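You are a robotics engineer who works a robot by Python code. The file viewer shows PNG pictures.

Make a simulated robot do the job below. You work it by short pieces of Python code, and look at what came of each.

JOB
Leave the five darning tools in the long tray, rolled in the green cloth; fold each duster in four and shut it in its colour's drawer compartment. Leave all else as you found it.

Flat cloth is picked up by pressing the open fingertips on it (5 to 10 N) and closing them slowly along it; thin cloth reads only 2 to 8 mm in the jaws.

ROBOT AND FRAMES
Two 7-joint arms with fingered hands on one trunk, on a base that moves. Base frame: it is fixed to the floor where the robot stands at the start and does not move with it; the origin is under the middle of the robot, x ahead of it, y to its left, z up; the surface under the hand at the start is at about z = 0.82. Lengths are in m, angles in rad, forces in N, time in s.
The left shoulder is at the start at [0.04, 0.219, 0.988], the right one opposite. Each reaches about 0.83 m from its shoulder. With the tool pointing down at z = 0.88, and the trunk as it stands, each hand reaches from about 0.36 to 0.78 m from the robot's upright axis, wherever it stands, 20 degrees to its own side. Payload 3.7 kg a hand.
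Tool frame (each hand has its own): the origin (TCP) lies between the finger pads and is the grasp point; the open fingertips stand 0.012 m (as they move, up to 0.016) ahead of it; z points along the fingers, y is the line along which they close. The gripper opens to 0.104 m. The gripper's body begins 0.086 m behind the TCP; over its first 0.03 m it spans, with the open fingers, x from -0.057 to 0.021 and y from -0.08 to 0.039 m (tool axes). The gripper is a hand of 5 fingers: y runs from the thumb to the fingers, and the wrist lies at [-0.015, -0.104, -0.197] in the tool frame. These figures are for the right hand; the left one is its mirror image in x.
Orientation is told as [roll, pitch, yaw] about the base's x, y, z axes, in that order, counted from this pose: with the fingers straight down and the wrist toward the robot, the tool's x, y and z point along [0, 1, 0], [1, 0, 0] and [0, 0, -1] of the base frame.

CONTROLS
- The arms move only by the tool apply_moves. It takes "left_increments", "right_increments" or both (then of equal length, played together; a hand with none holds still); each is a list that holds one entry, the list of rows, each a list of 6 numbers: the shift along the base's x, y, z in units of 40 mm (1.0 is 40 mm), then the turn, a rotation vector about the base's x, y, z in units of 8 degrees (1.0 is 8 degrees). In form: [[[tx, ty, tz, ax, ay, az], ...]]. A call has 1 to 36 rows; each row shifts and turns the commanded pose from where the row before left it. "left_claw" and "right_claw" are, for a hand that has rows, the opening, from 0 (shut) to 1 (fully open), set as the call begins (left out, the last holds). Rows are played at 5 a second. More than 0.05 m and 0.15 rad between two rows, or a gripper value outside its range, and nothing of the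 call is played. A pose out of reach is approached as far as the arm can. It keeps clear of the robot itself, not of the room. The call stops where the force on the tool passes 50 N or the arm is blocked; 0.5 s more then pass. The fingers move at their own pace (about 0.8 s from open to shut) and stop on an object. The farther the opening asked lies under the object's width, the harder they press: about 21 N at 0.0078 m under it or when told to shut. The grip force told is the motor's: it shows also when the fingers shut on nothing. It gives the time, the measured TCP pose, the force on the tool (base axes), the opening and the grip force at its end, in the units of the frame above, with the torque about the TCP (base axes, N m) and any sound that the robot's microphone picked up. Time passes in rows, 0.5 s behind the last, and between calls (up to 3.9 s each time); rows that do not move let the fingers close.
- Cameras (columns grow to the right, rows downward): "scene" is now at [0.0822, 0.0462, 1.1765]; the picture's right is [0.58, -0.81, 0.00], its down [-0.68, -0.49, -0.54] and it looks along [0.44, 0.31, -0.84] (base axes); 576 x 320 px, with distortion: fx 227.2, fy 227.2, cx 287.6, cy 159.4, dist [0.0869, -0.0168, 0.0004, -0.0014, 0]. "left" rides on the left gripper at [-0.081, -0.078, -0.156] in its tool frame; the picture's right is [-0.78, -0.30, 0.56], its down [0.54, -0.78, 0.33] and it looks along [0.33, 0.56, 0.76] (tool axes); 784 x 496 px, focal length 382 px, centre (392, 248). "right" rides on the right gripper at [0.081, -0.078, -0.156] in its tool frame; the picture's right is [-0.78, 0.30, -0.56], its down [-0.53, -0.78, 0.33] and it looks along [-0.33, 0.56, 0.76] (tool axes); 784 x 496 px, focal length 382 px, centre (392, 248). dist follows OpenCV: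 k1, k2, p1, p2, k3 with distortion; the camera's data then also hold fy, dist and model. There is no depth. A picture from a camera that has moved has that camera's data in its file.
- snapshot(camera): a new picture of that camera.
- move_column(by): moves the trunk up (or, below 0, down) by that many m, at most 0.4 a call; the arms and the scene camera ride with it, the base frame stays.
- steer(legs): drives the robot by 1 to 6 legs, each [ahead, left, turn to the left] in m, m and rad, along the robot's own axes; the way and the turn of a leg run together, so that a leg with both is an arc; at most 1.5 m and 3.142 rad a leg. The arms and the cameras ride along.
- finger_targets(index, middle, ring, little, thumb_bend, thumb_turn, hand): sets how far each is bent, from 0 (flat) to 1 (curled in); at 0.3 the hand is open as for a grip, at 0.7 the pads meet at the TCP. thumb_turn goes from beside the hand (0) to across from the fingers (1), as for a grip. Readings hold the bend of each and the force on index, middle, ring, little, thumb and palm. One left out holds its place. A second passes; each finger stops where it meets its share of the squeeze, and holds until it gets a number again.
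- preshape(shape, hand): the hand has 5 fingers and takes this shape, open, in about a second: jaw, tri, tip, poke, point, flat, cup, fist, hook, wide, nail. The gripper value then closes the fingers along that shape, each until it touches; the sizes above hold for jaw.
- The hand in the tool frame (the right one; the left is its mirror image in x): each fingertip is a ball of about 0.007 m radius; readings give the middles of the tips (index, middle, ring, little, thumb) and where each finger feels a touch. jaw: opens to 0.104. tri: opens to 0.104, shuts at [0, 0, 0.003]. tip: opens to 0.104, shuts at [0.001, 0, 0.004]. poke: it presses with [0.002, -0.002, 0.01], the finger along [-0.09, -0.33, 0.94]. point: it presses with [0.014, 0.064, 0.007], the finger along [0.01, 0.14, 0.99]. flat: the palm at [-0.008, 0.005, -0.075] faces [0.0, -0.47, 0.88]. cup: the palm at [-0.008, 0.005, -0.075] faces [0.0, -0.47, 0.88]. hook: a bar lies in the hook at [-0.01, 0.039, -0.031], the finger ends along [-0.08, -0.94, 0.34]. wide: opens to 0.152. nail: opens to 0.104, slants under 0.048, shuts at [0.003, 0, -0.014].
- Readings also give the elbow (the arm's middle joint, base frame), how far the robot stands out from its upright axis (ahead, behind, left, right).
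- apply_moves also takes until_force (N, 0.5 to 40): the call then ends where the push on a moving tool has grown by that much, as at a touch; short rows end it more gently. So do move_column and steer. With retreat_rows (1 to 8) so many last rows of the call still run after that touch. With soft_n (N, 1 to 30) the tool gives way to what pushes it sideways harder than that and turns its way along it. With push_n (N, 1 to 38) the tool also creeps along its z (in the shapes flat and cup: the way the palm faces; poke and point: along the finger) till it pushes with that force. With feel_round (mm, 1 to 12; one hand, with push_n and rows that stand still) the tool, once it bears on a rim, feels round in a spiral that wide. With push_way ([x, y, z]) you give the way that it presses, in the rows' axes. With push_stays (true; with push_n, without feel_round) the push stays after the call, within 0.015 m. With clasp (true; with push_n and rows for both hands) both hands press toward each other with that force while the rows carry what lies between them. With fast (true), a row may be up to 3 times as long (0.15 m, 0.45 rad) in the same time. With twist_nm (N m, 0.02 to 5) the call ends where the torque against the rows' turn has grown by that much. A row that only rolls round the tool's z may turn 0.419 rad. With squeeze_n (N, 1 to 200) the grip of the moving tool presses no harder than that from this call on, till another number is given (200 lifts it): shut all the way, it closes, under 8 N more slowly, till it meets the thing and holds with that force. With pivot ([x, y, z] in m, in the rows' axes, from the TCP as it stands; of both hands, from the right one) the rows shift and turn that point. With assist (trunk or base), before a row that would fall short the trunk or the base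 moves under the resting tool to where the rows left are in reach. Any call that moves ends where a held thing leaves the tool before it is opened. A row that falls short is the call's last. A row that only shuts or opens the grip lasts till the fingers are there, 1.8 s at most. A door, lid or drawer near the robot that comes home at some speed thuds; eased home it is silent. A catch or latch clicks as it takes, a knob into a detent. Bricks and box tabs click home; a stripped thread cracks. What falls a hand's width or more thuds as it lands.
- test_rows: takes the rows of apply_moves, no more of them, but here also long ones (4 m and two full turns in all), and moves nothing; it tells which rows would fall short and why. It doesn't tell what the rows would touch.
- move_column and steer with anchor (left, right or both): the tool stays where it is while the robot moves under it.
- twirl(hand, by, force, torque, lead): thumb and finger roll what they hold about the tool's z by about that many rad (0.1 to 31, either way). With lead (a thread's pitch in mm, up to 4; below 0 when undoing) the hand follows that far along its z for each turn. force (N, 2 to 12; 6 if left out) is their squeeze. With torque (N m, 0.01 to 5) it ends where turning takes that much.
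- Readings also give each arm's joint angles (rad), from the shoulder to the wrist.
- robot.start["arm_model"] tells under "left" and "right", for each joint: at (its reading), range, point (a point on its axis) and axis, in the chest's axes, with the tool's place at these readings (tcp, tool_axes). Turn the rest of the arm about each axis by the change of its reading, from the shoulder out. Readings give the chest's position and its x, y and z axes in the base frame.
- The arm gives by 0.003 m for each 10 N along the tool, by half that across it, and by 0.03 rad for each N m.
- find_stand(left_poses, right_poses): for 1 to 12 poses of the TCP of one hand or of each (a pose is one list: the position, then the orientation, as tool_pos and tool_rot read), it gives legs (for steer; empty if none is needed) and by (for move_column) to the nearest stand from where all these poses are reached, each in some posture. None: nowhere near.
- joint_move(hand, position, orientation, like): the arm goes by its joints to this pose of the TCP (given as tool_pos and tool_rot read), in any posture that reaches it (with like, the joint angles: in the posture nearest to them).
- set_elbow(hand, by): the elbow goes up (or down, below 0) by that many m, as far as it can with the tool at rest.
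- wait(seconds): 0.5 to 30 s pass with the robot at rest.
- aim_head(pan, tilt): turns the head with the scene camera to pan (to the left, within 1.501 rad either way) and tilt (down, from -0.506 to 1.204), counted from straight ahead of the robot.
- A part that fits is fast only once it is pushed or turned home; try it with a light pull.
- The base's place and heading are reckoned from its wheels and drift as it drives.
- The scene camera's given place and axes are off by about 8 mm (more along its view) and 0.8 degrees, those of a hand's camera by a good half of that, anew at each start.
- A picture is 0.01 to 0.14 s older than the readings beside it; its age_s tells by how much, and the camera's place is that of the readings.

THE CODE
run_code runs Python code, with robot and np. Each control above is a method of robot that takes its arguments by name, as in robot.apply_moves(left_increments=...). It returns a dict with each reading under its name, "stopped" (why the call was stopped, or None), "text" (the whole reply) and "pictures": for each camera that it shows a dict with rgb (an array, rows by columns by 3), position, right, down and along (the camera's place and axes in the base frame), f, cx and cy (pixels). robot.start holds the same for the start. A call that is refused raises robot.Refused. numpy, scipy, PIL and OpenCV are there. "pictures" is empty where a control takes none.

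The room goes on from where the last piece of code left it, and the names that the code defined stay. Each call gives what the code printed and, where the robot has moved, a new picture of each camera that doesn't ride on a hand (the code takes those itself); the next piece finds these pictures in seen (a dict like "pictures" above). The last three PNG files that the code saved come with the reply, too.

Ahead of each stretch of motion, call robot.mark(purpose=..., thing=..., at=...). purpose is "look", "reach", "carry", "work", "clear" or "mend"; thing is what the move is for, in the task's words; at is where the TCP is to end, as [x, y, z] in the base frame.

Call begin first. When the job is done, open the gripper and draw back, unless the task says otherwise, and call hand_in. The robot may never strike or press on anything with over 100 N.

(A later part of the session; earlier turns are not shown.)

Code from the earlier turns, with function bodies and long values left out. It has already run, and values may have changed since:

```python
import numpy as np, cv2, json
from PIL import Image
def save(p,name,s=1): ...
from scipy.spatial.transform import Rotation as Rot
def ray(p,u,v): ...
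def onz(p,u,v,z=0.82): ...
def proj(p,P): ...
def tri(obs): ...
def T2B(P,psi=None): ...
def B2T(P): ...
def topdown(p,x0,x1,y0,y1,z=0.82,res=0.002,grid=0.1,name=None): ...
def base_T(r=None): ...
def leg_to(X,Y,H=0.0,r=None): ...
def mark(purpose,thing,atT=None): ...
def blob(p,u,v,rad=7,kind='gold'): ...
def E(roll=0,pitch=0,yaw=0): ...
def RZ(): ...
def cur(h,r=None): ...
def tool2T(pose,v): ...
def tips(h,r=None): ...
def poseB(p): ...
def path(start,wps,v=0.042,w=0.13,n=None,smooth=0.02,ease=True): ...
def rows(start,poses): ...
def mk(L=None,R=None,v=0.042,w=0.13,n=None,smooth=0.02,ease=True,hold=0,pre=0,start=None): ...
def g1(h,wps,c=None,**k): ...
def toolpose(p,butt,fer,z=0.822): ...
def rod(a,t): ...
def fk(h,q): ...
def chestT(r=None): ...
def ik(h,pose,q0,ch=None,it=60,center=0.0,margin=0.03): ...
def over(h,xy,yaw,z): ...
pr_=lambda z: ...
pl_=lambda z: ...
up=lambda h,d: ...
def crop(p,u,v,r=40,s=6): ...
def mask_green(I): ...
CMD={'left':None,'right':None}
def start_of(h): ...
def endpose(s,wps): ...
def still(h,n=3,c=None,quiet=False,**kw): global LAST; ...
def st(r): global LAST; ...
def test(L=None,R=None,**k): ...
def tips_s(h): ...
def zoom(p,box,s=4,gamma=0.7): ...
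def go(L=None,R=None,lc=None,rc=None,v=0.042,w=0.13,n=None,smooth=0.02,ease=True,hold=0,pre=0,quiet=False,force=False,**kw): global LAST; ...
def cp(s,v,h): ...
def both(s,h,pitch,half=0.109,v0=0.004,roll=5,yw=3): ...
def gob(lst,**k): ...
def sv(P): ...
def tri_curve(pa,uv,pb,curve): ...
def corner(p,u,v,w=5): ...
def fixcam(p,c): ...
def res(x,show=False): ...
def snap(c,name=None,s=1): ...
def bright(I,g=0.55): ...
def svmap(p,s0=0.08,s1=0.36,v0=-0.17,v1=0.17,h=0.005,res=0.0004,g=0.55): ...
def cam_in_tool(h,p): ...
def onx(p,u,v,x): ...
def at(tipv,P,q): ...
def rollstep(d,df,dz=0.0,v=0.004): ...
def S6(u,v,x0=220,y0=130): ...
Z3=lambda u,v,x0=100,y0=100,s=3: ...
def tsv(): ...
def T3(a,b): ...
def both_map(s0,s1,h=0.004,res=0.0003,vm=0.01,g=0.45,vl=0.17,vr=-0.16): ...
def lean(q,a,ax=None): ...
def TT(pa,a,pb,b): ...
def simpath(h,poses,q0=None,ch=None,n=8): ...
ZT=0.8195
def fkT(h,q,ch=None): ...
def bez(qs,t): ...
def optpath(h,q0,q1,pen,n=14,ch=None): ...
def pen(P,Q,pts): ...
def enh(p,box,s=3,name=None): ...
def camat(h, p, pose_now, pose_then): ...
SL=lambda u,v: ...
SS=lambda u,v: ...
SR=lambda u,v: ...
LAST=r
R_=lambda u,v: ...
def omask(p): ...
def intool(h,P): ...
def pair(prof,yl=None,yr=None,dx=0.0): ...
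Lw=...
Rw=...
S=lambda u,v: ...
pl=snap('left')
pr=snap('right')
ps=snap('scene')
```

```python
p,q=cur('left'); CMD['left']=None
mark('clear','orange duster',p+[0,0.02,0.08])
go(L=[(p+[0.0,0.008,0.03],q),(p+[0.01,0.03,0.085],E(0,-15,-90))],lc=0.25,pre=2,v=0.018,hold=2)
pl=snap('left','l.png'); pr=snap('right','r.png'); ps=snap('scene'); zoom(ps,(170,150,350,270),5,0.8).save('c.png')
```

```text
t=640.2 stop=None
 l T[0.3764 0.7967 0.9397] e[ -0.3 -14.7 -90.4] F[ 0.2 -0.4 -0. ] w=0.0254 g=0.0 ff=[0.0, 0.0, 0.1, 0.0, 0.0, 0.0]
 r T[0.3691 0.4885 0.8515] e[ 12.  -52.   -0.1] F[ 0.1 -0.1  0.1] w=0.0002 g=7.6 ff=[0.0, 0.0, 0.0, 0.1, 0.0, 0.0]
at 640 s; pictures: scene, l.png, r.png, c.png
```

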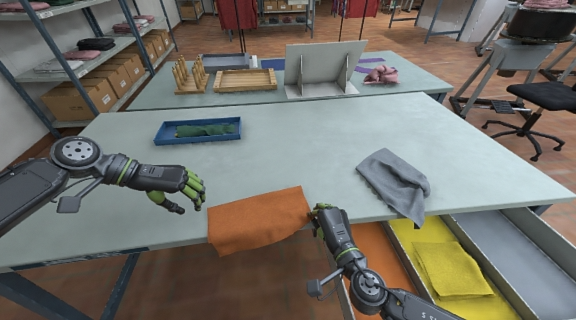

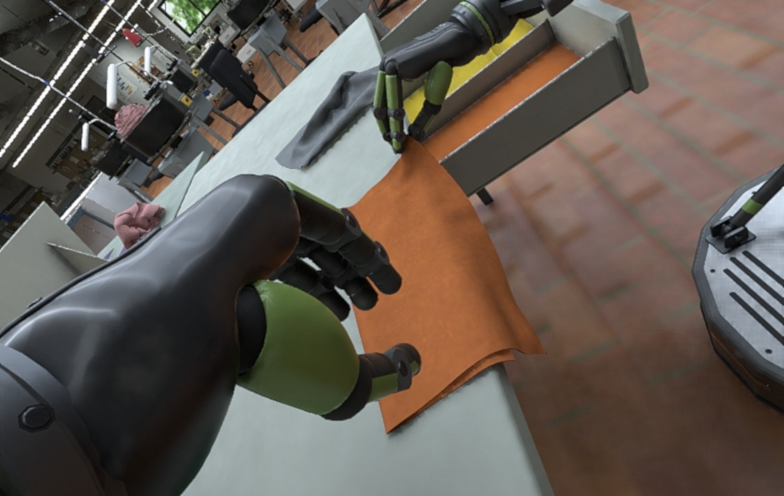

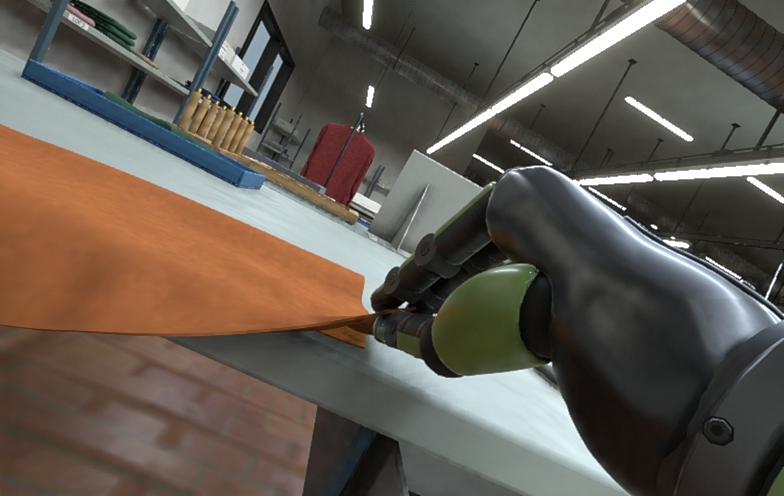

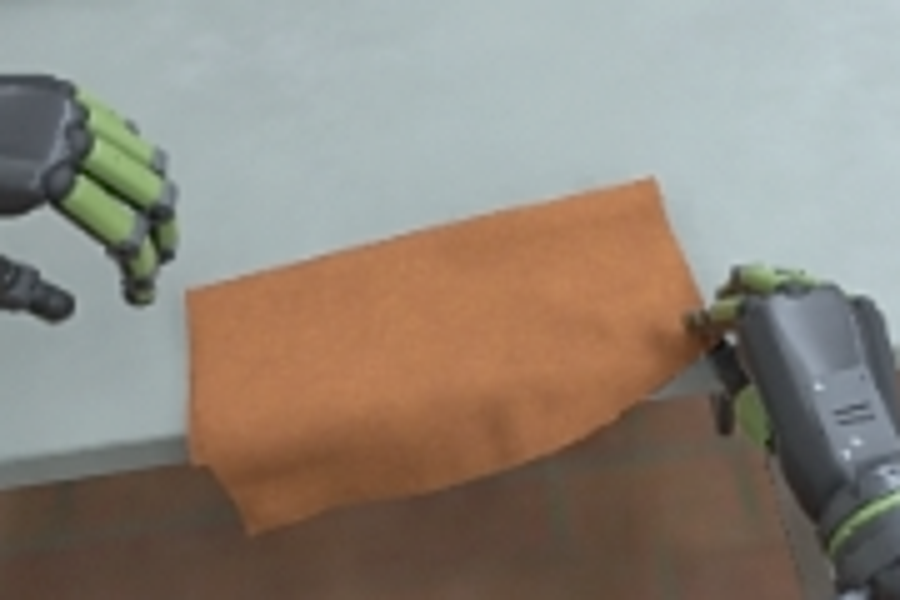

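```python
S=lambda u,v:(170+u/5-0.4,150+v/5-0.4)
print('fold L',TT(pl,(387,433),ps,S(186,292)),np.round(B2T(onz(pl,387,433,0.822)),4))
print('bot L',TT(pl,(514,360),ps,S(192,463)),np.round(B2T(onz(pl,514,360,0.818)),4))
print('top L',TT(pl,(543,353),ps,S(252,535)))
print('fold R',TT(pr,(363,276),ps,S(655,178)),'bot R',np.round(B2T(onz(pr,365,347,0.821)),4))
zoom(pl,(340,130,570,450),3,0.8).save('a.png'); zoom(pr,(230,230,450,380),5,0.7).save('b.png')
topdown(ps,0.28,0.58,0.42,0.85,0.823,0.0006,0.05,'c.png')
```

```text
fold L (array([0.4703, 0.7913, 0.8201]), np.float64(0.0004)) [0.4695 0.792  0.822 ]
bot L (array([0.3611, 0.7776, 0.8082]), np.float64(0.0011)) [0.3578 0.7833 0.818 ]
top L (array([0.3485, 0.7548, 0.7508]), np.float64(0.0002))
fold R (array([0.5041, 0.495 , 0.8359]), np.float64(0.0008)) bot R [0.3871 0.4914 0.821 ]
at 640 s; pictures: a.png, b.png, c.png
```

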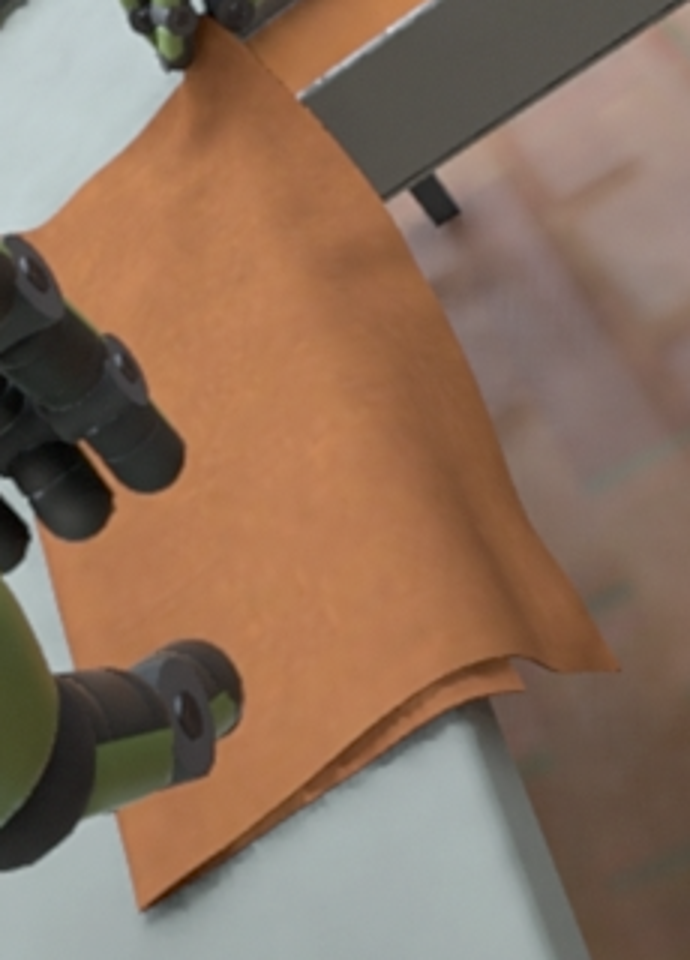

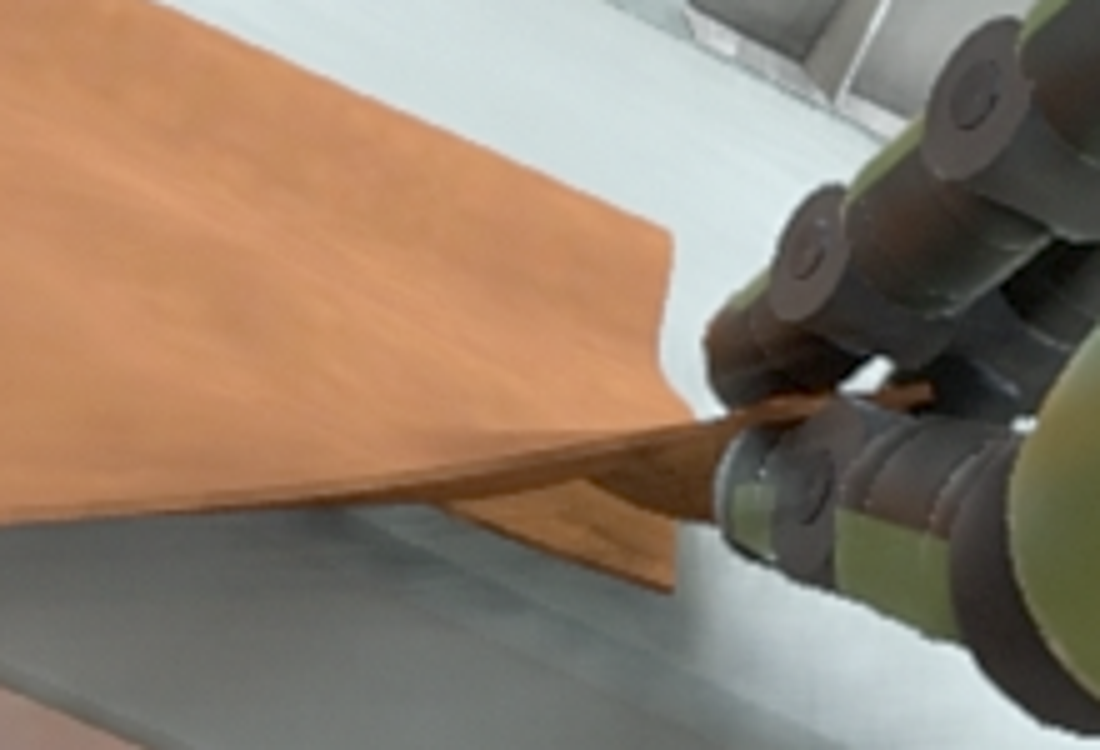

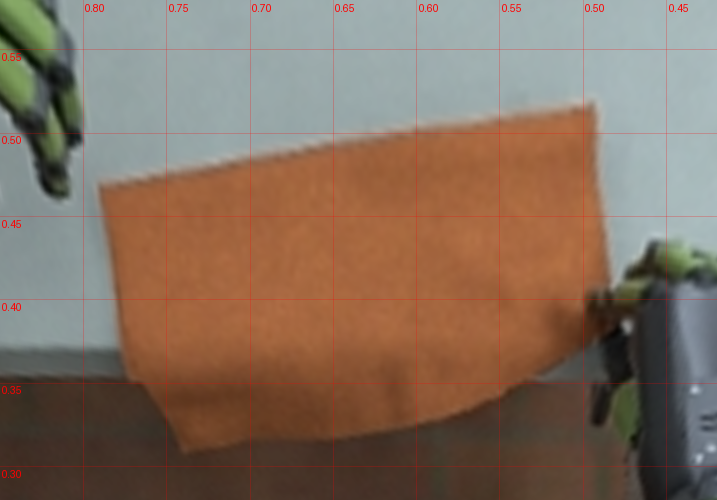

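```python
mark('mend','orange duster',[0.46,0.735,0.835])
CMD['left']=None
go(L=[(np.array([0.41,0.745,0.875]),E(0,-2,-68)),(np.array([0.415,0.738,ZT+0.018]),E(0,-1,-63))],lc=0.45,v=0.025,quiet=True)
still('left',4,push_n=3)
p,q=cur('left')
go(L=[(p+[0.037,-0.003,0],Rot.from_euler('z',-7,degrees=True)*q)],v=0.009,push_n=3)
p,q=cur('left')
go(L=[(p+[-0.01,0.005,0.045],E(0,-8,-62)),(np.array([0.33,0.775,0.895]),E(0,-35,-30))],v=0.03,w=0.14,lc=0.45,hold=1)
pl=snap('left','l.png'); pr=snap('right'); ps=snap('scene'); zoom(ps,(170,150,350,270),5,0.8).save('c.png')
```

```text
t=643.3 stop=None
 l T[0.4168 0.7372 0.8335] e[  0.1  -1.1 -63.1] F[0.2 0.1 0.4] w=0.0458 g=0.0 ff=[0.0, 0.0, 0.1, 0.0, 0.0, 0.0]
 r T[0.3689 0.4886 0.8517] e[ 12.  -52.   -0.2] F[ 0.2  0.  -0. ] w=0.0002 g=7.6 ff=[0.1, 0.0, 0.1, 0.1, 0.1, 0.1]
t=645.2 stop=None
 l T[0.455  0.7327 0.833 ] e[  0.5  -1.  -69.8] F[0.3 0.2 1.9] w=0.0467 g=0.1 ff=[0.0, 0.0, 0.0, 0.1, 0.1, 0.0]
 r T[0.3689 0.4885 0.8517] e[ 12.  -52.   -0.2] F[-0.5 -0.4 -0.2] w=0.0002 g=7.9 ff=[0.1, 0.1, 0.0, 0.1, 0.0, 0.0]
t=648.3 stop=None
 l T[0.3288 0.7767 0.8958] e[ -0.2 -34.9 -30.1] F[ 0.7  0.3 -0.3] w=0.0469 g=0.1 ff=[0.1, 0.1, 0.0, 0.0, 0.0, 0.0]
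 r T[0.3687 0.4891 0.8519] e[ 12.  -52.   -0.1] F[0.2 0.  0.4] w=0.0002 g=7.2 ff=[0.0, 0.0, 0.0, 0.0, 0.0, 0.0]
at 648 s; pictures: scene, l.png, c.png
```

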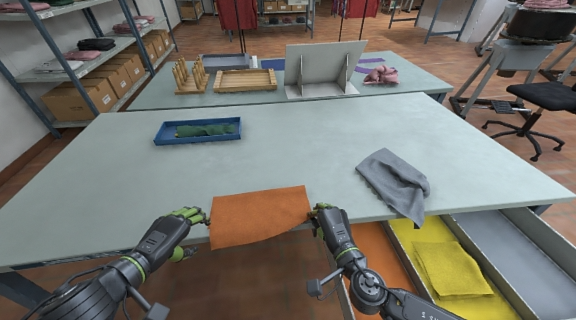

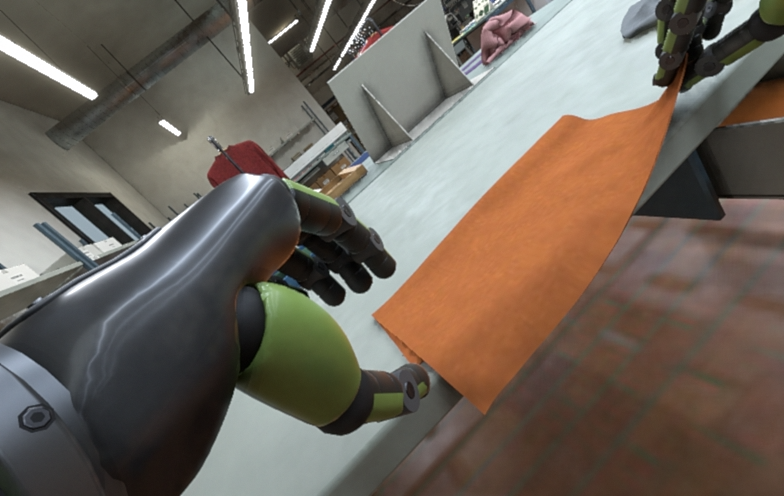

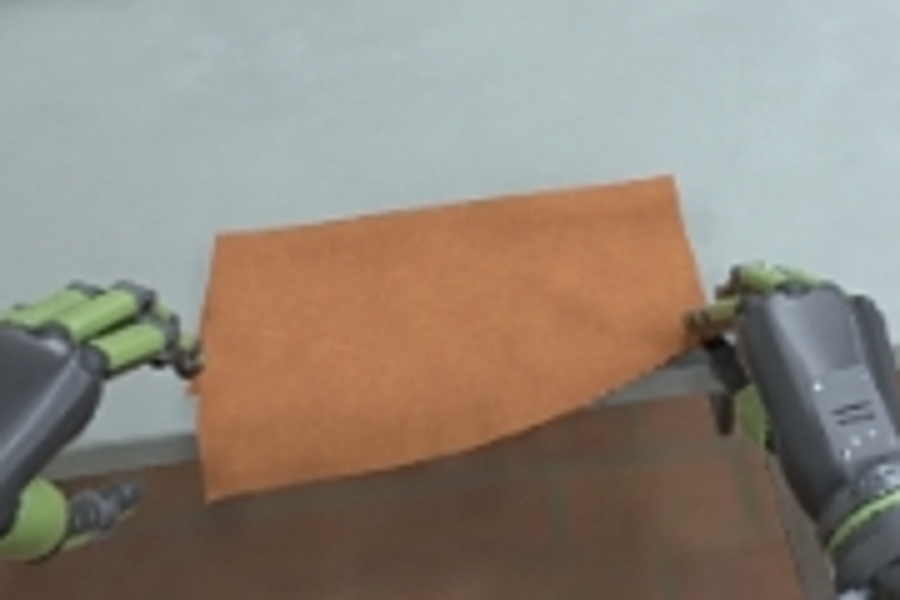

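```python
S=lambda u,v:(170+u/5-0.4,150+v/5-0.4)
print('top L',TT(pl,(484,414),ps,S(206,502)))
print('fold L',TT(pl,(373,315),ps,S(217,235)),np.round(B2T(onz(pl,373,315,0.822)),4))
print('bot L',np.round(B2T(onz(pl,412,362,0.821)),4))
print('fold R',TT(pl,(563,115),ps,S(672,176)))
for uv in[(520,366),(560,320),(600,265),(635,208)]: print(tri_curve(pl,uv,ps,[S(206,502),S(330,480),S(450,452),S(560,415),S(690,345)]))
for uv in[(460,392),(435,370)]: print(tri_curve(pl,uv,ps,[S(206,502),S(200,440),S(199,390),S(205,330)]))
print('edge',np.round(B2T(onz(pl,400,428,0.8195)),3),np.round(B2T(onz(pl,350,480,0.8195)),3))
zoom(pl,(330,280,540,480),4,0.8).save('a.png')
```

```text
top L (array([0.3491, 0.7729, 0.7904]), np.float64(0.0008))
fold L (array([0.5119, 0.7783, 0.8208]), np.float64(0.0005)) [0.5097 0.7787 0.822 ]
bot L [0.4022 0.7832 0.821 ]
fold R (array([0.5012, 0.4838, 0.8365]), np.float64(0.0018))
(array([0.3427, 0.7375, 0.8012]), 0.0001)
(array([0.3461, 0.6965, 0.7984]), 0.0001)
(array([0.3482, 0.6491, 0.8021]), 0.0001)
(array([0.3571, 0.5948, 0.8045]), 0.0001)
(array([0.3663, 0.7742, 0.8016]), 0.0)
(array([0.3866, 0.7756, 0.813 ]), 0.0)
edge [0.363 0.816 0.82 ] [0.364 0.859 0.82 ]
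at 648 s; pictures: a.png
```

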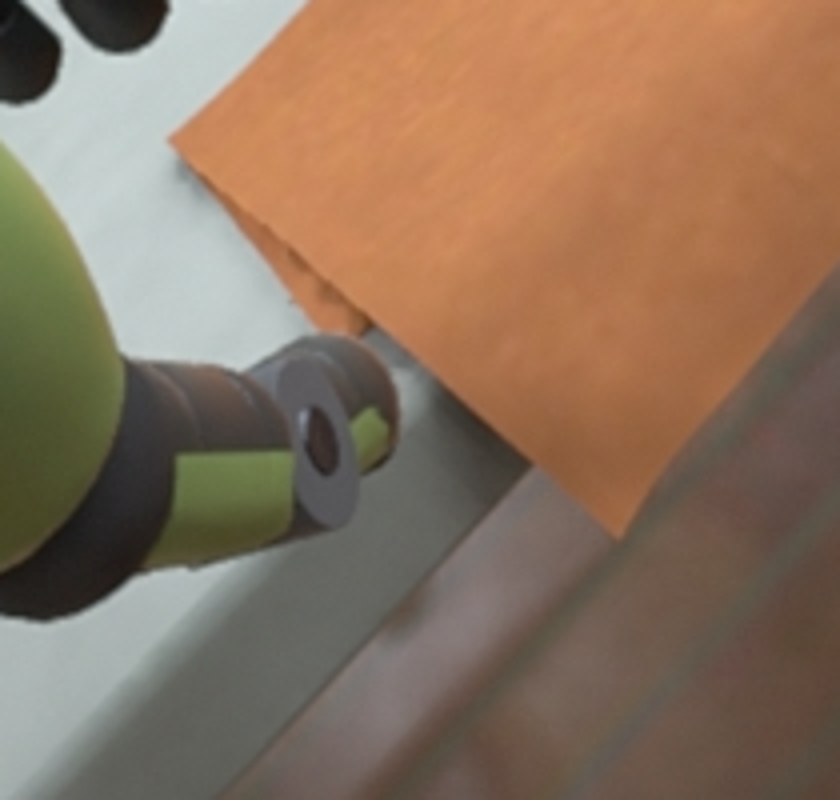

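```python
pl0=pl
qF=E(0,-66,-10)
print(LAST['left_joint angles'])
Lw=[(np.array([0.30,0.772,0.86]),E(0,-52,-18)),(np.array([0.297,0.767,0.823]),qF)]
simpath('left',Lw+[(np.array([0.343,0.759,0.809]),qF)])
mark('mend','orange duster',[0.343,0.759,0.809])
CMD['left']=None
go(L=Lw,v=0.03,hold=1); print(LAST['left_joint angles'])
pl=snap('left','l.png')
```

```text
[0.218, 1.042, -0.705, 2.262, 0.054, -0.517, 0.909]
[0.3   0.772 0.86 ] [-0.4   0.46 -0.28  2.18 -0.75 -0.18  1.03] 0.0 elbow [-0.17  0.98  0.9 ]
[0.297 0.767 0.823] [-0.48 -0.18  0.06  1.88 -0.74  0.5   0.61] 0.0 elbow [-0.2   0.79  0.88]
[0.343 0.759 0.809] [-0.33 -0.1  -0.02  1.73 -0.51  0.43  0.41] 0.0 elbow [-0.16  0.82  0.86]
t=652.2 stop=None
 l T[0.2959 0.767  0.8234] e[  0.2 -66.2 -10.3] F[-0.2  0.2 -0.2] w=0.0470 g=0.0 ff=[0.0, 0.1, 0.0, 0.1, 0.0, 0.0]
 r T[0.3679 0.4887 0.8514] e[ 12.1 -52.   -0.2] F[ 0.2  0.2 -0.7] w=0.0002 g=7.8 ff=[0.0, 0.1, 0.1, 0.0, 0.1, 0.0]
[-0.44, 0.211, -0.272, 1.874, 0.422, 0.433, -0.358]
at 652 s; pictures: scene, l.png
```

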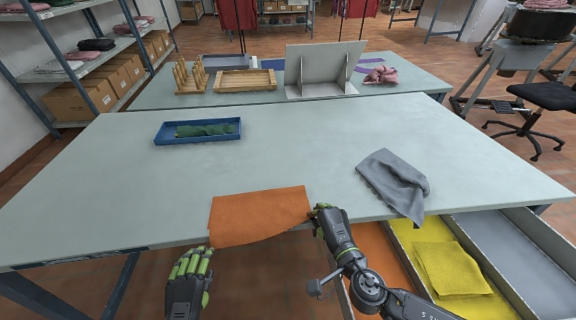

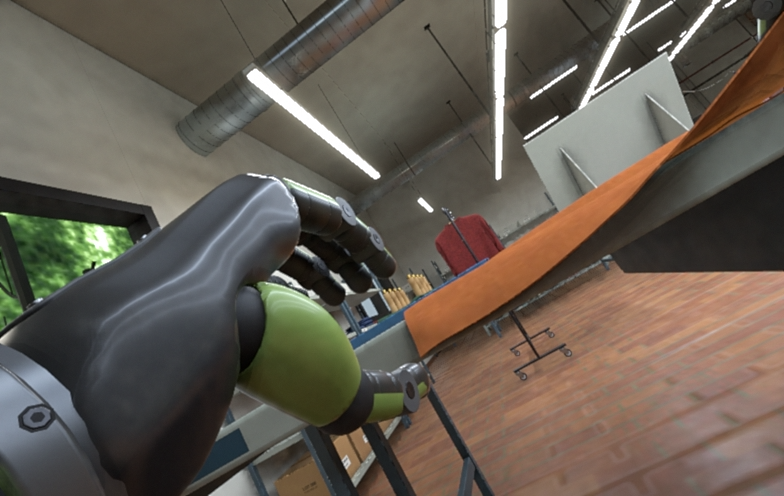

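```python
C,e=TT(pl0,(484,414),pl,(421,358)); print(C,e)
for uv in[(450,338),(500,305)]: print(tri_curve(pl,uv,pl0,[(484,414),(495,396),(520,366),(560,320),(600,265)]))
for uv in[(413,340),(407,322)]: print(tri_curve(pl,uv,pl0,[(484,414),(460,392),(435,370),(410,350)]))
zoom(pl,(340,250,540,420),4,0.8).save('a.png')
```

```text
[0.3456 0.774  0.7942] 0.0004
(array([0.3477, 0.7533, 0.7956]), 0.0001)
(array([0.3463, 0.7177, 0.7979]), 0.0)
(array([0.3505, 0.7743, 0.8054]), 0.0)
(array([0.3648, 0.7754, 0.8169]), 0.0)
at 652 s; pictures: a.png
```

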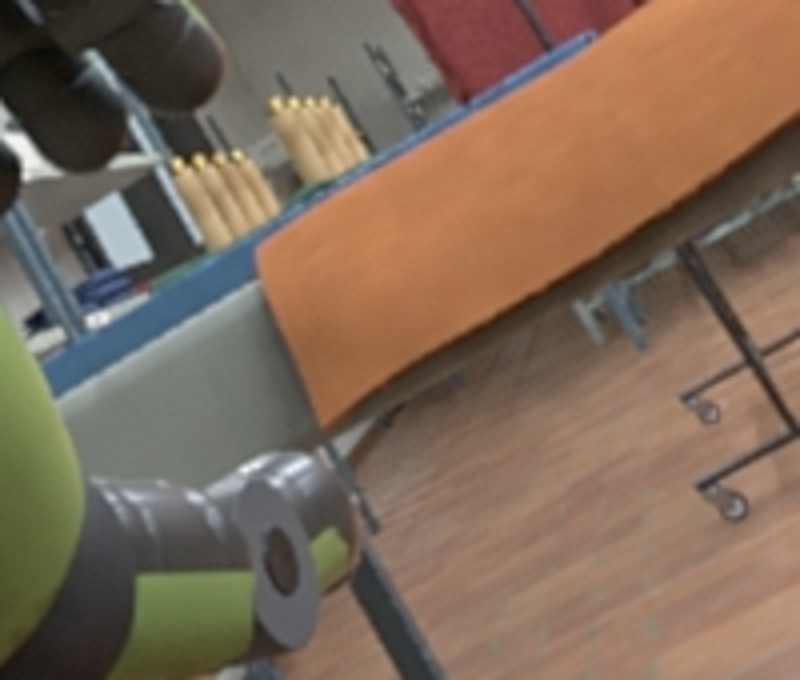

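```python
th=np.array(LAST['left_fingertips'][4]); print(th)
CMD['left']=None
Wp=[at(th,[x,0.760,z],qF) for x,z in[(0.315,0.780),(0.357,0.780),(0.351,0.797),(0.345,0.815)]]
go(L=Wp,v=0.011,smooth=0.005,hold=1,until_force=6)
pl=snap('left'); zoom(pl,(340,220,540,420),4,0.8).save('a.png'); print(np.round(tips('left'),3))
```

```text
[-0.0005 -0.0322  0.0032]
t=657.7 stop=None
 l T[0.3575 0.758  0.8445] e[  0.2 -66.2 -10.3] F[ 0.1 -0.5 -0.1] w=0.0470 g=0.1 ff=[0.0, 0.0, 0.1, 0.0, 0.0, 0.1]
 r T[0.3682 0.4887 0.8513] e[ 12.1 -52.   -0.2] F[-0.4  0.4 -0.5] w=0.0002 g=7.3 ff=[0.1, 0.0, 0.0, 0.0, 0.0, 0.1]
[[0.372 0.749 0.871]
 [0.376 0.766 0.872]
 [0.375 0.784 0.873]
 [0.367 0.8   0.879]
 [0.347 0.759 0.814]]
at 658 s; pictures: scene, a.png
```

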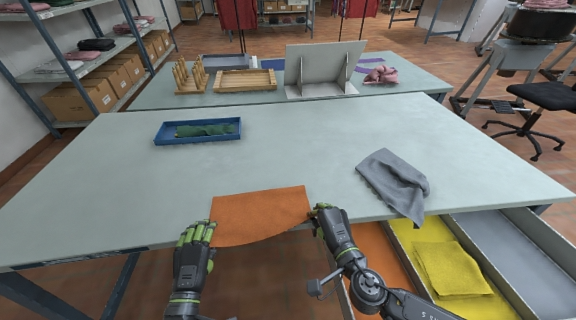

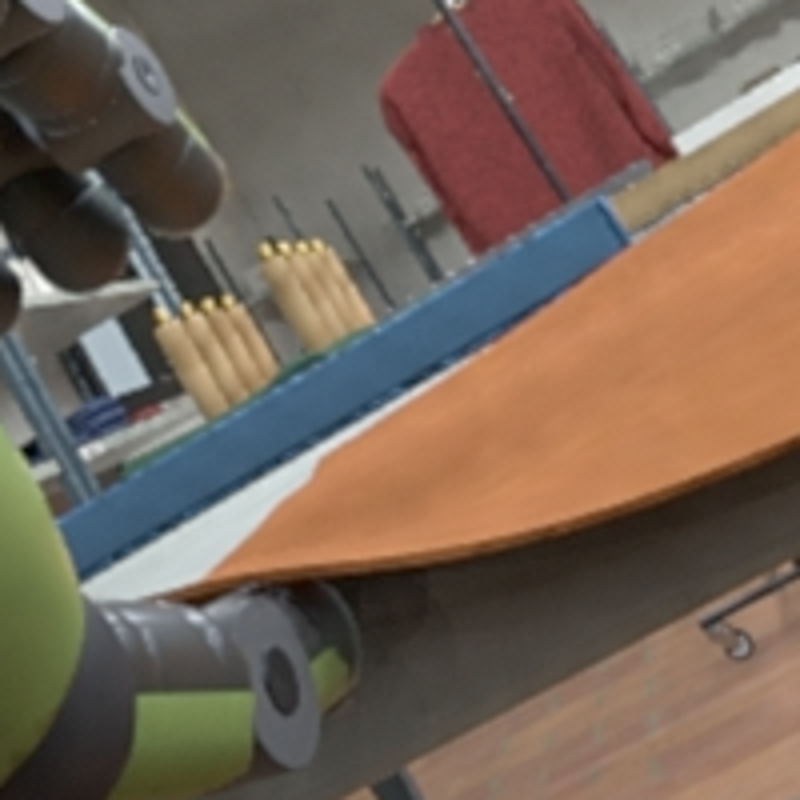

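```python
p,q=cur('left'); CMD['left']=None
go(L=[(p+[-0.0125,0.001,-0.008],q)],lc=0,n=6,hold=3,squeeze_n=7.6)
pl=snap('left'); zoom(pl,(340,220,540,420),4,0.8).save('a.png')
prof=[(0.39,0.075,-48,8),(0.46,0.135,-25,10),(0.535,0.165,-8,12),(0.555,0.10,-8,12)]
Lw,Rw=pair(prof,0.7585,0.4915); simpath('left',Lw); print(LAST['left_joint angles'])
print(robot.test_rows(**mk(Lw,Rw,0.022,0.12,None,0.02,True,0,0))['text'])
```

```text
t=661.1 stop=None
 l T[0.3451 0.7588 0.8364] e[  0.2 -66.2 -10.3] F[-0.  -0.   0.1] w=0.0000 g=7.9 ff=[0.0, 0.0, 0.1, 0.0, 0.1, 0.0]
 r T[0.3682 0.4887 0.8513] e[ 12.1 -52.   -0.2] F[ 0.  -0.1 -0.1] w=0.0002 g=7.6 ff=[0.0, 0.0, 0.0, 0.0, 0.1, 0.0]
[0.39  0.758 0.894] [-0.16 -0.21 -0.02  2.1   0.22 -0.49 -0.32] 0.0 elbow [-0.1   0.78  0.86]
[0.46  0.758 0.954] [ 0.41 -0.01 -0.12  1.97  0.06 -1.28  0.18] 0.0 elbow [0.07 0.84 0.89]
[0.535 0.758 0.984] [ 0.86  0.08 -0.19  1.46  0.26 -1.48  0.3 ] 0.0 elbow [0.18 0.87 0.98]
[0.555 0.758 0.92 ] [ 0.82  0.13 -0.29  1.32  0.31 -1.26  0.33] 0.0 elbow [0.17 0.88 0.97]
[-0.305, 0.161, -0.257, 1.831, 0.421, 0.326, -0.36]
every row is in reach
left fingertips at the last pose, as now bent (base frame): [[0.204, 0.913, 0.917], [0.195, 0.928, 0.913], [0.187, 0.944, 0.914], [0.181, 0.959, 0.924], [0.193, 0.918, 0.915]]
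right fingertips at the last pose, as now bent (base frame): [[0.307, 0.685, 0.918], [0.314, 0.667, 0.913], [0.32, 0.651, 0.914], [0.326, 0.636, 0.923], [0.301, 0.673, 0.915]]
at 662 s; pictures: scene, a.png
```

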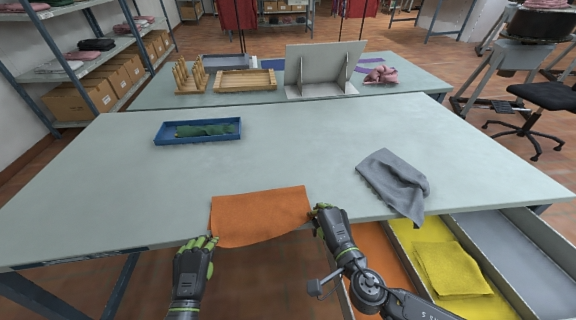

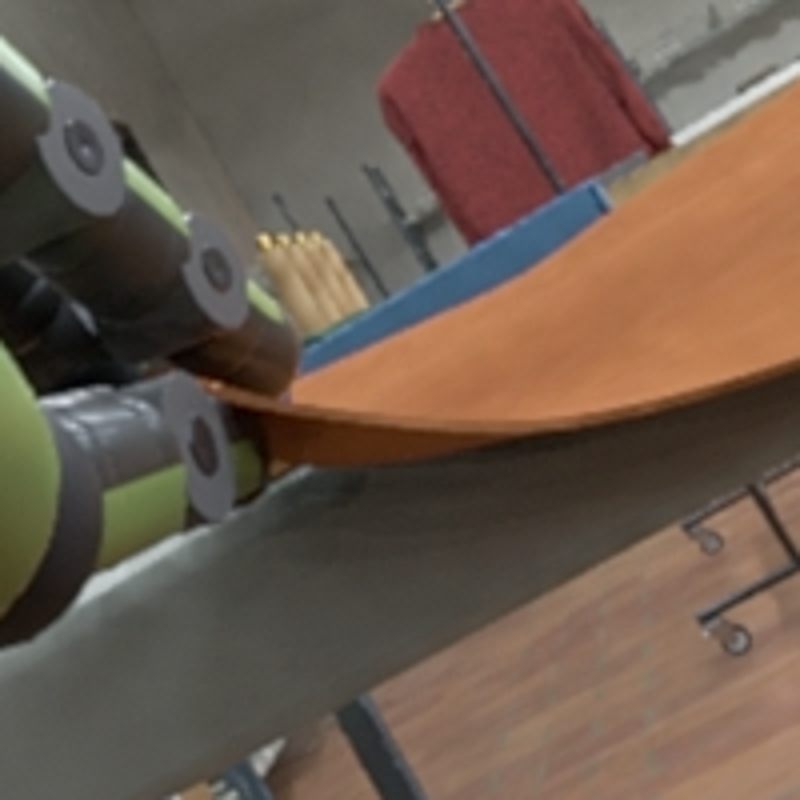

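```python
prof=[(0.39,0.075,-48,8),(0.46,0.135,-25,10),(0.53,0.158,-8,12),(0.575,0.135,-2,12),(0.578,0.10,-2,12)]
Lw,Rw=pair(prof,0.762,0.491,dx=0.008)
mark('work','orange duster',[0.403,0.49,0.845])
CMD['left']=CMD['right']=None
go(L=Lw,R=Rw,v=0.022,w=0.11,hold=1); print(LAST['left_joint angles'])
pl=snap('left','l.png'); pr=snap('right','r.png'); ps=snap('scene')
topdown(ps,0.3,0.7,0.4,0.85,0.821,0.0006,0.05,'a.png')
```

```text
t=667.7 stop=None
 l T[0.5802 0.7606 0.9206] e[-11.8  -1.7   0.1] F[ 0.1  1.9 -0.1] w=0.0000 g=7.7 ff=[0.1, 0.0, 0.0, 0.0, 0.0, 0.0]
 r T[0.5747 0.4917 0.9178] e[12.1 -2.1  0.2] F[-0.2  0.8 -0.5] w=0.0002 g=7.7 ff=[0.1, 0.1, 0.0, 0.0, 0.0, 0.0]
[1.002, 0.173, -0.445, 1.072, 0.459, -1.255, 0.382]
at 668 s; pictures: scene, l.png, r.png, a.png
```

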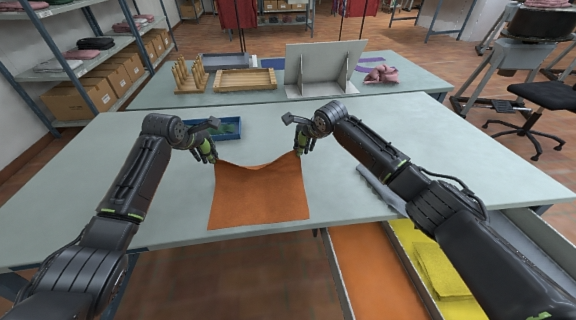

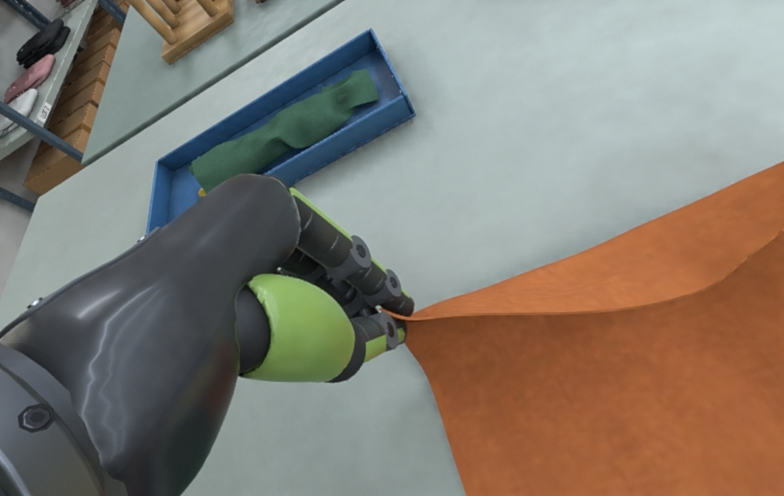

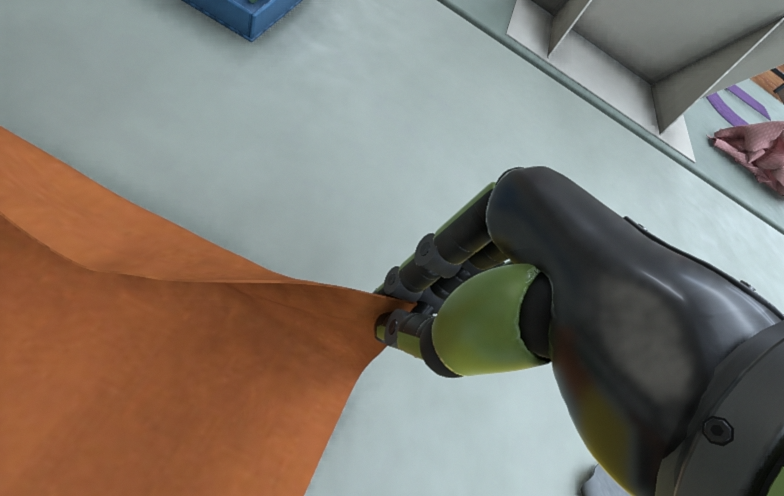

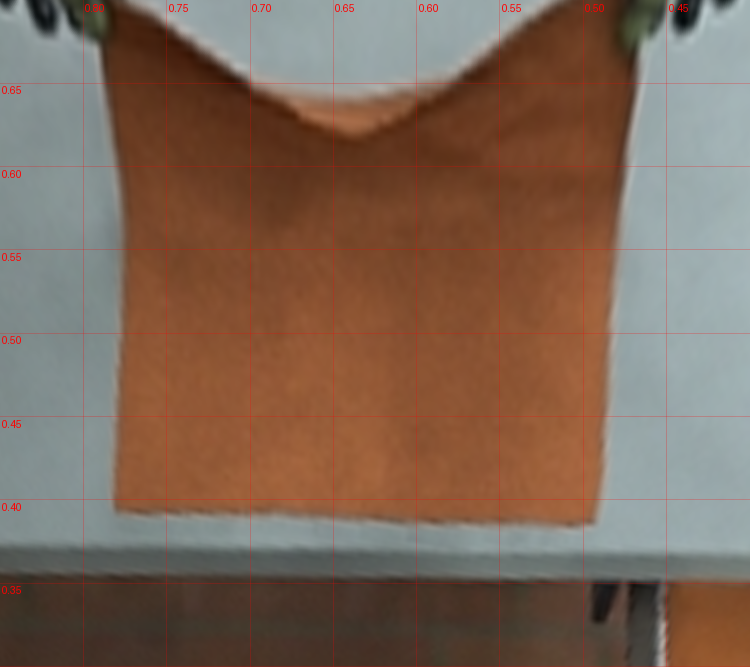

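```python
prof=[(0.53,0.095,-15,12),(0.47,0.072,-35,10),(0.422,0.038,-52,8)]
Lw,Rw=pair(prof,0.774,0.497,dx=0.008)
go(L=Lw,R=Rw,v=0.018,w=0.11,hold=1); print(LAST['left_joint angles'])
pl=snap('left','l.png'); pr=snap('right','r.png'); ps=snap('scene')
topdown(ps,0.3,0.62,0.4,0.85,0.823,0.0006,0.05,'a.png')
```

```text
t=671.2 stop=None
 l T[0.4258 0.775  0.8579] e[ -8.  -51.7   0.2] F[-0.5  0.2 -0.9] w=0.0000 g=7.6 ff=[0.1, 0.0, 0.1, 0.0, 0.1, 0.1]
 r T[0.4186 0.4964 0.8571] e[  8.  -51.9   0.3] F[-0.2  0.3 -0.3] w=0.0002 g=8.3 ff=[0.0, 0.1, 0.1, 0.0, 0.0, 0.0]
[-0.054, 0.154, -0.232, 1.876, -0.476, -0.279, 0.686]
at 671 s; pictures: scene, l.png, r.png, a.png
```

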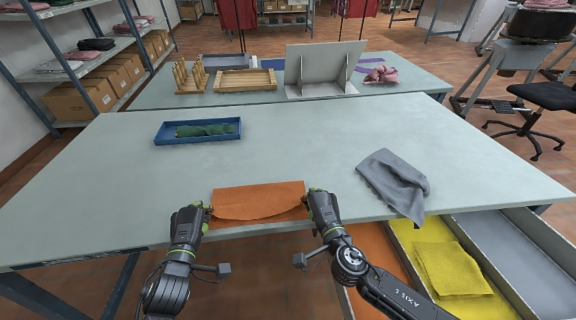

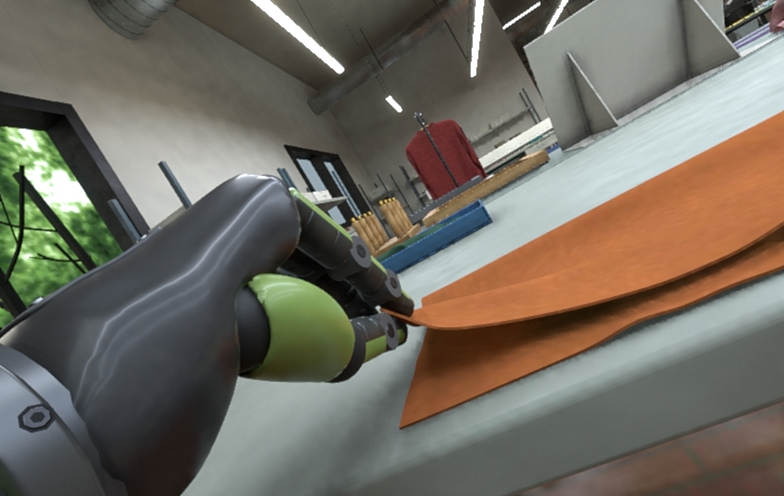

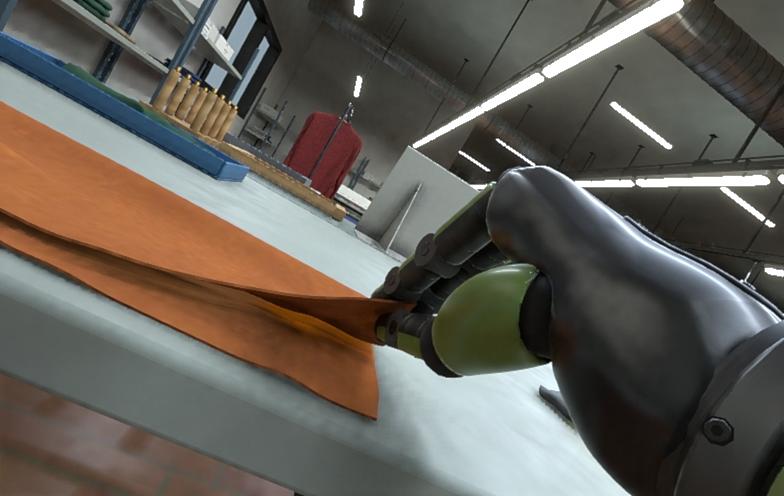

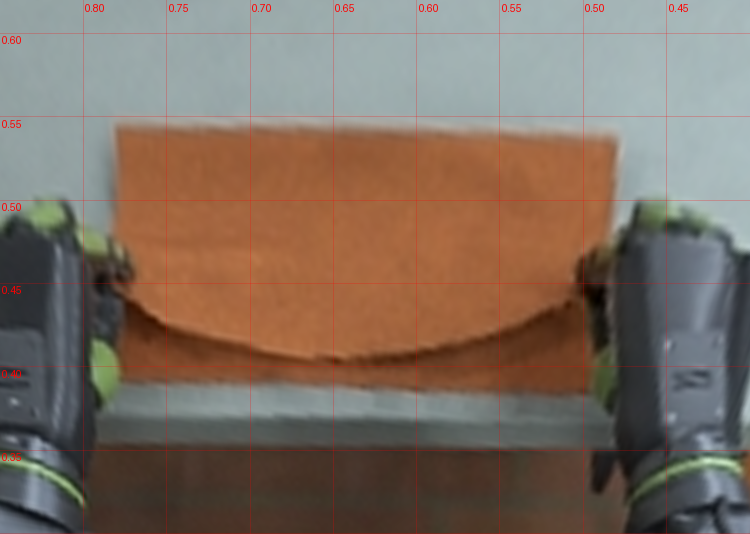

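```python
Lw,Rw=pair([(0.406,0.030,-55,6)],0.774,0.498,dx=0.008)
go(L=Lw,R=Rw,v=0.008,quiet=True)
mark('clear','orange duster',[0.37,0.498,0.885])
Lw,Rw=pair([(0.378,0.034,-55,6),(0.365,0.07,-42,4)],0.776,0.496,dx=0.008)
go(L=Lw,R=Rw,lc=0.2,rc=0.2,pre=2,v=0.016,smooth=0.008,quiet=True)
ps=snap('scene'); topdown(ps,0.3,0.62,0.4,0.85,0.823,0.0006,0.05,'a.png')
pl=snap('left','l.png'); pr=snap('right','r.png')
print(LAST['right_joint angles'],LAST['left_joint angles'])
```

```text
[0.124, 0.585, -0.716, 2.213, -0.578, -0.99, 1.129] [-0.106, 0.248, -0.326, 2.203, -0.377, -0.74, 0.597]
at 676 s; pictures: scene, a.png, l.png, r.png
```

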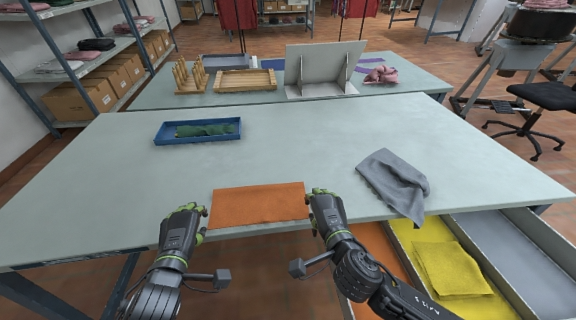

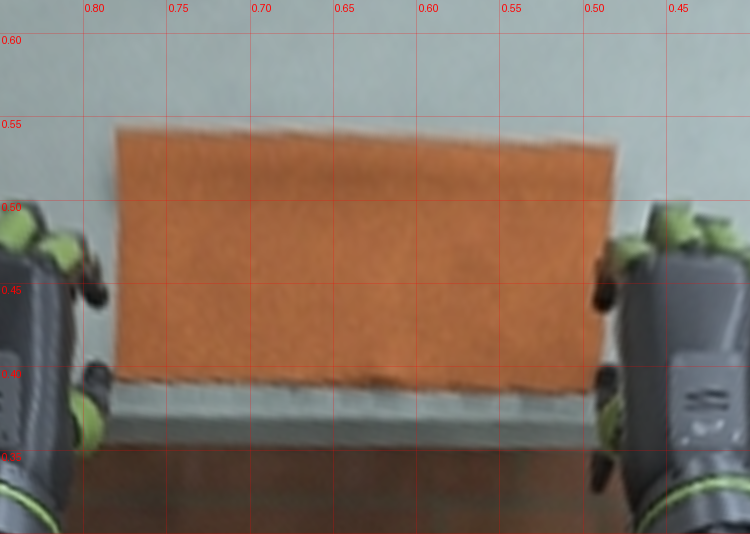

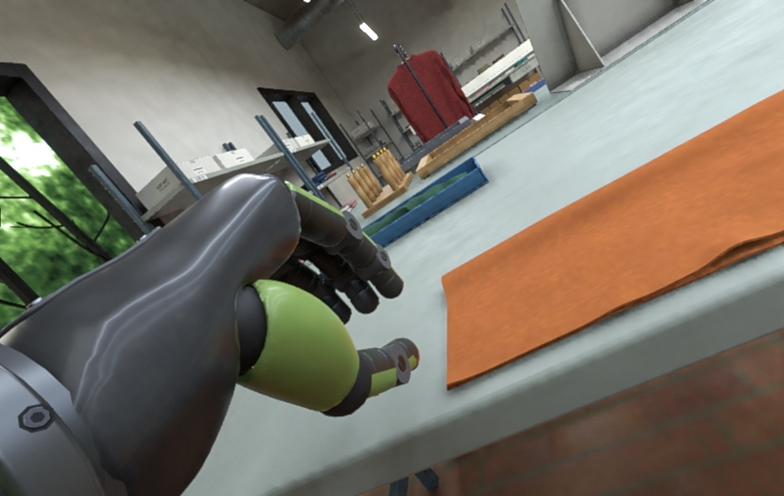

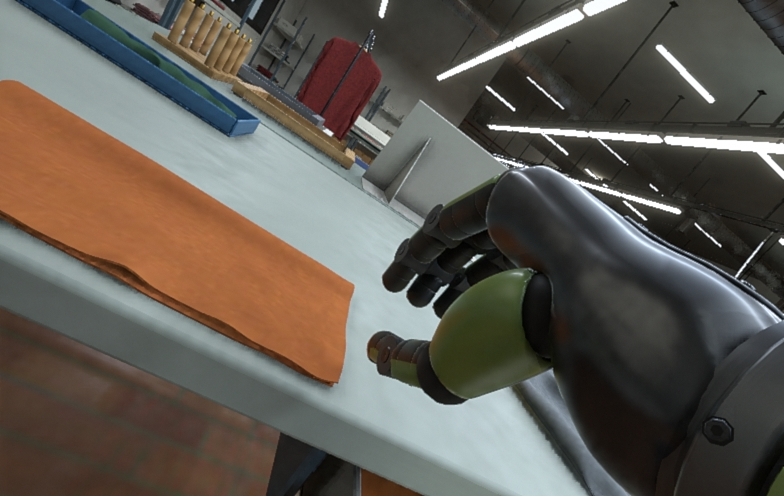

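```python
NL=B2T(onz(pl,448,389,0.822)); NR=B2T(onz(pr,334,386,0.822))
print(NL,NR,TT(pl,(443,277),pr,(10,80)),TT(pr,(353,286),ps,(303,181.5)))
Rw=[(np.array([0.40,0.56,0.92]),E(0,-15,45)),(np.array([0.457,0.636,0.885]),E(0,-0.6,88))]
Lw=[(np.array([0.40,0.85,0.93]),E(0,-25,-15)),(np.array([0.46,0.92,0.96]),E(0,-10,-35))]
mark('reach','orange duster',[0.457,0.636,0.835])
go(L=Lw,R=Rw,lc=0.45,rc=0.64,w=0.14,hold=1)
pl=snap('left','l.png'); pr=snap('right','r.png'); ps=snap('scene')
a=topdown(pl,0.33,0.6,0.43,0.83,0.824,0.0007,0.05); b=topdown(pr,0.33,0.6,0.43,0.83,0.824,0.0007,0.05); c=topdown(ps,0.33,0.6,0.43,0.83,0.824,0.0007,0.05)
Image.fromarray(np.hstack([np.array(a),np.array(b),np.array(c)])).save('c.png')
```

```text
[0.3904 0.7822 0.822 ] [0.3828 0.4931 0.822 ] (array([0.5213, 0.7753, 0.8345]), np.float64(0.0)) (array([0.5276, 0.4807, 0.8262]), np.float64(0.0012))
t=680.4 stop=None
 l T[0.4588 0.9201 0.9607] e[  0.  -10.1 -34.7] F[-0.6 -0.5  0.3] w=0.0467 g=0.0 ff=[0.0, 0.1, 0.0, 0.1, 0.0, 0.1]
 r T[0.4581 0.636  0.8856] e[ 0.  -0.7 87.9] F[ 0.1  0.2 -0.4] w=0.0673 g=0.0 ff=[0.0, 0.0, 0.1, 0.1, 0.1, 0.0]
at 680 s; pictures: scene, l.png, r.png, c.png
```

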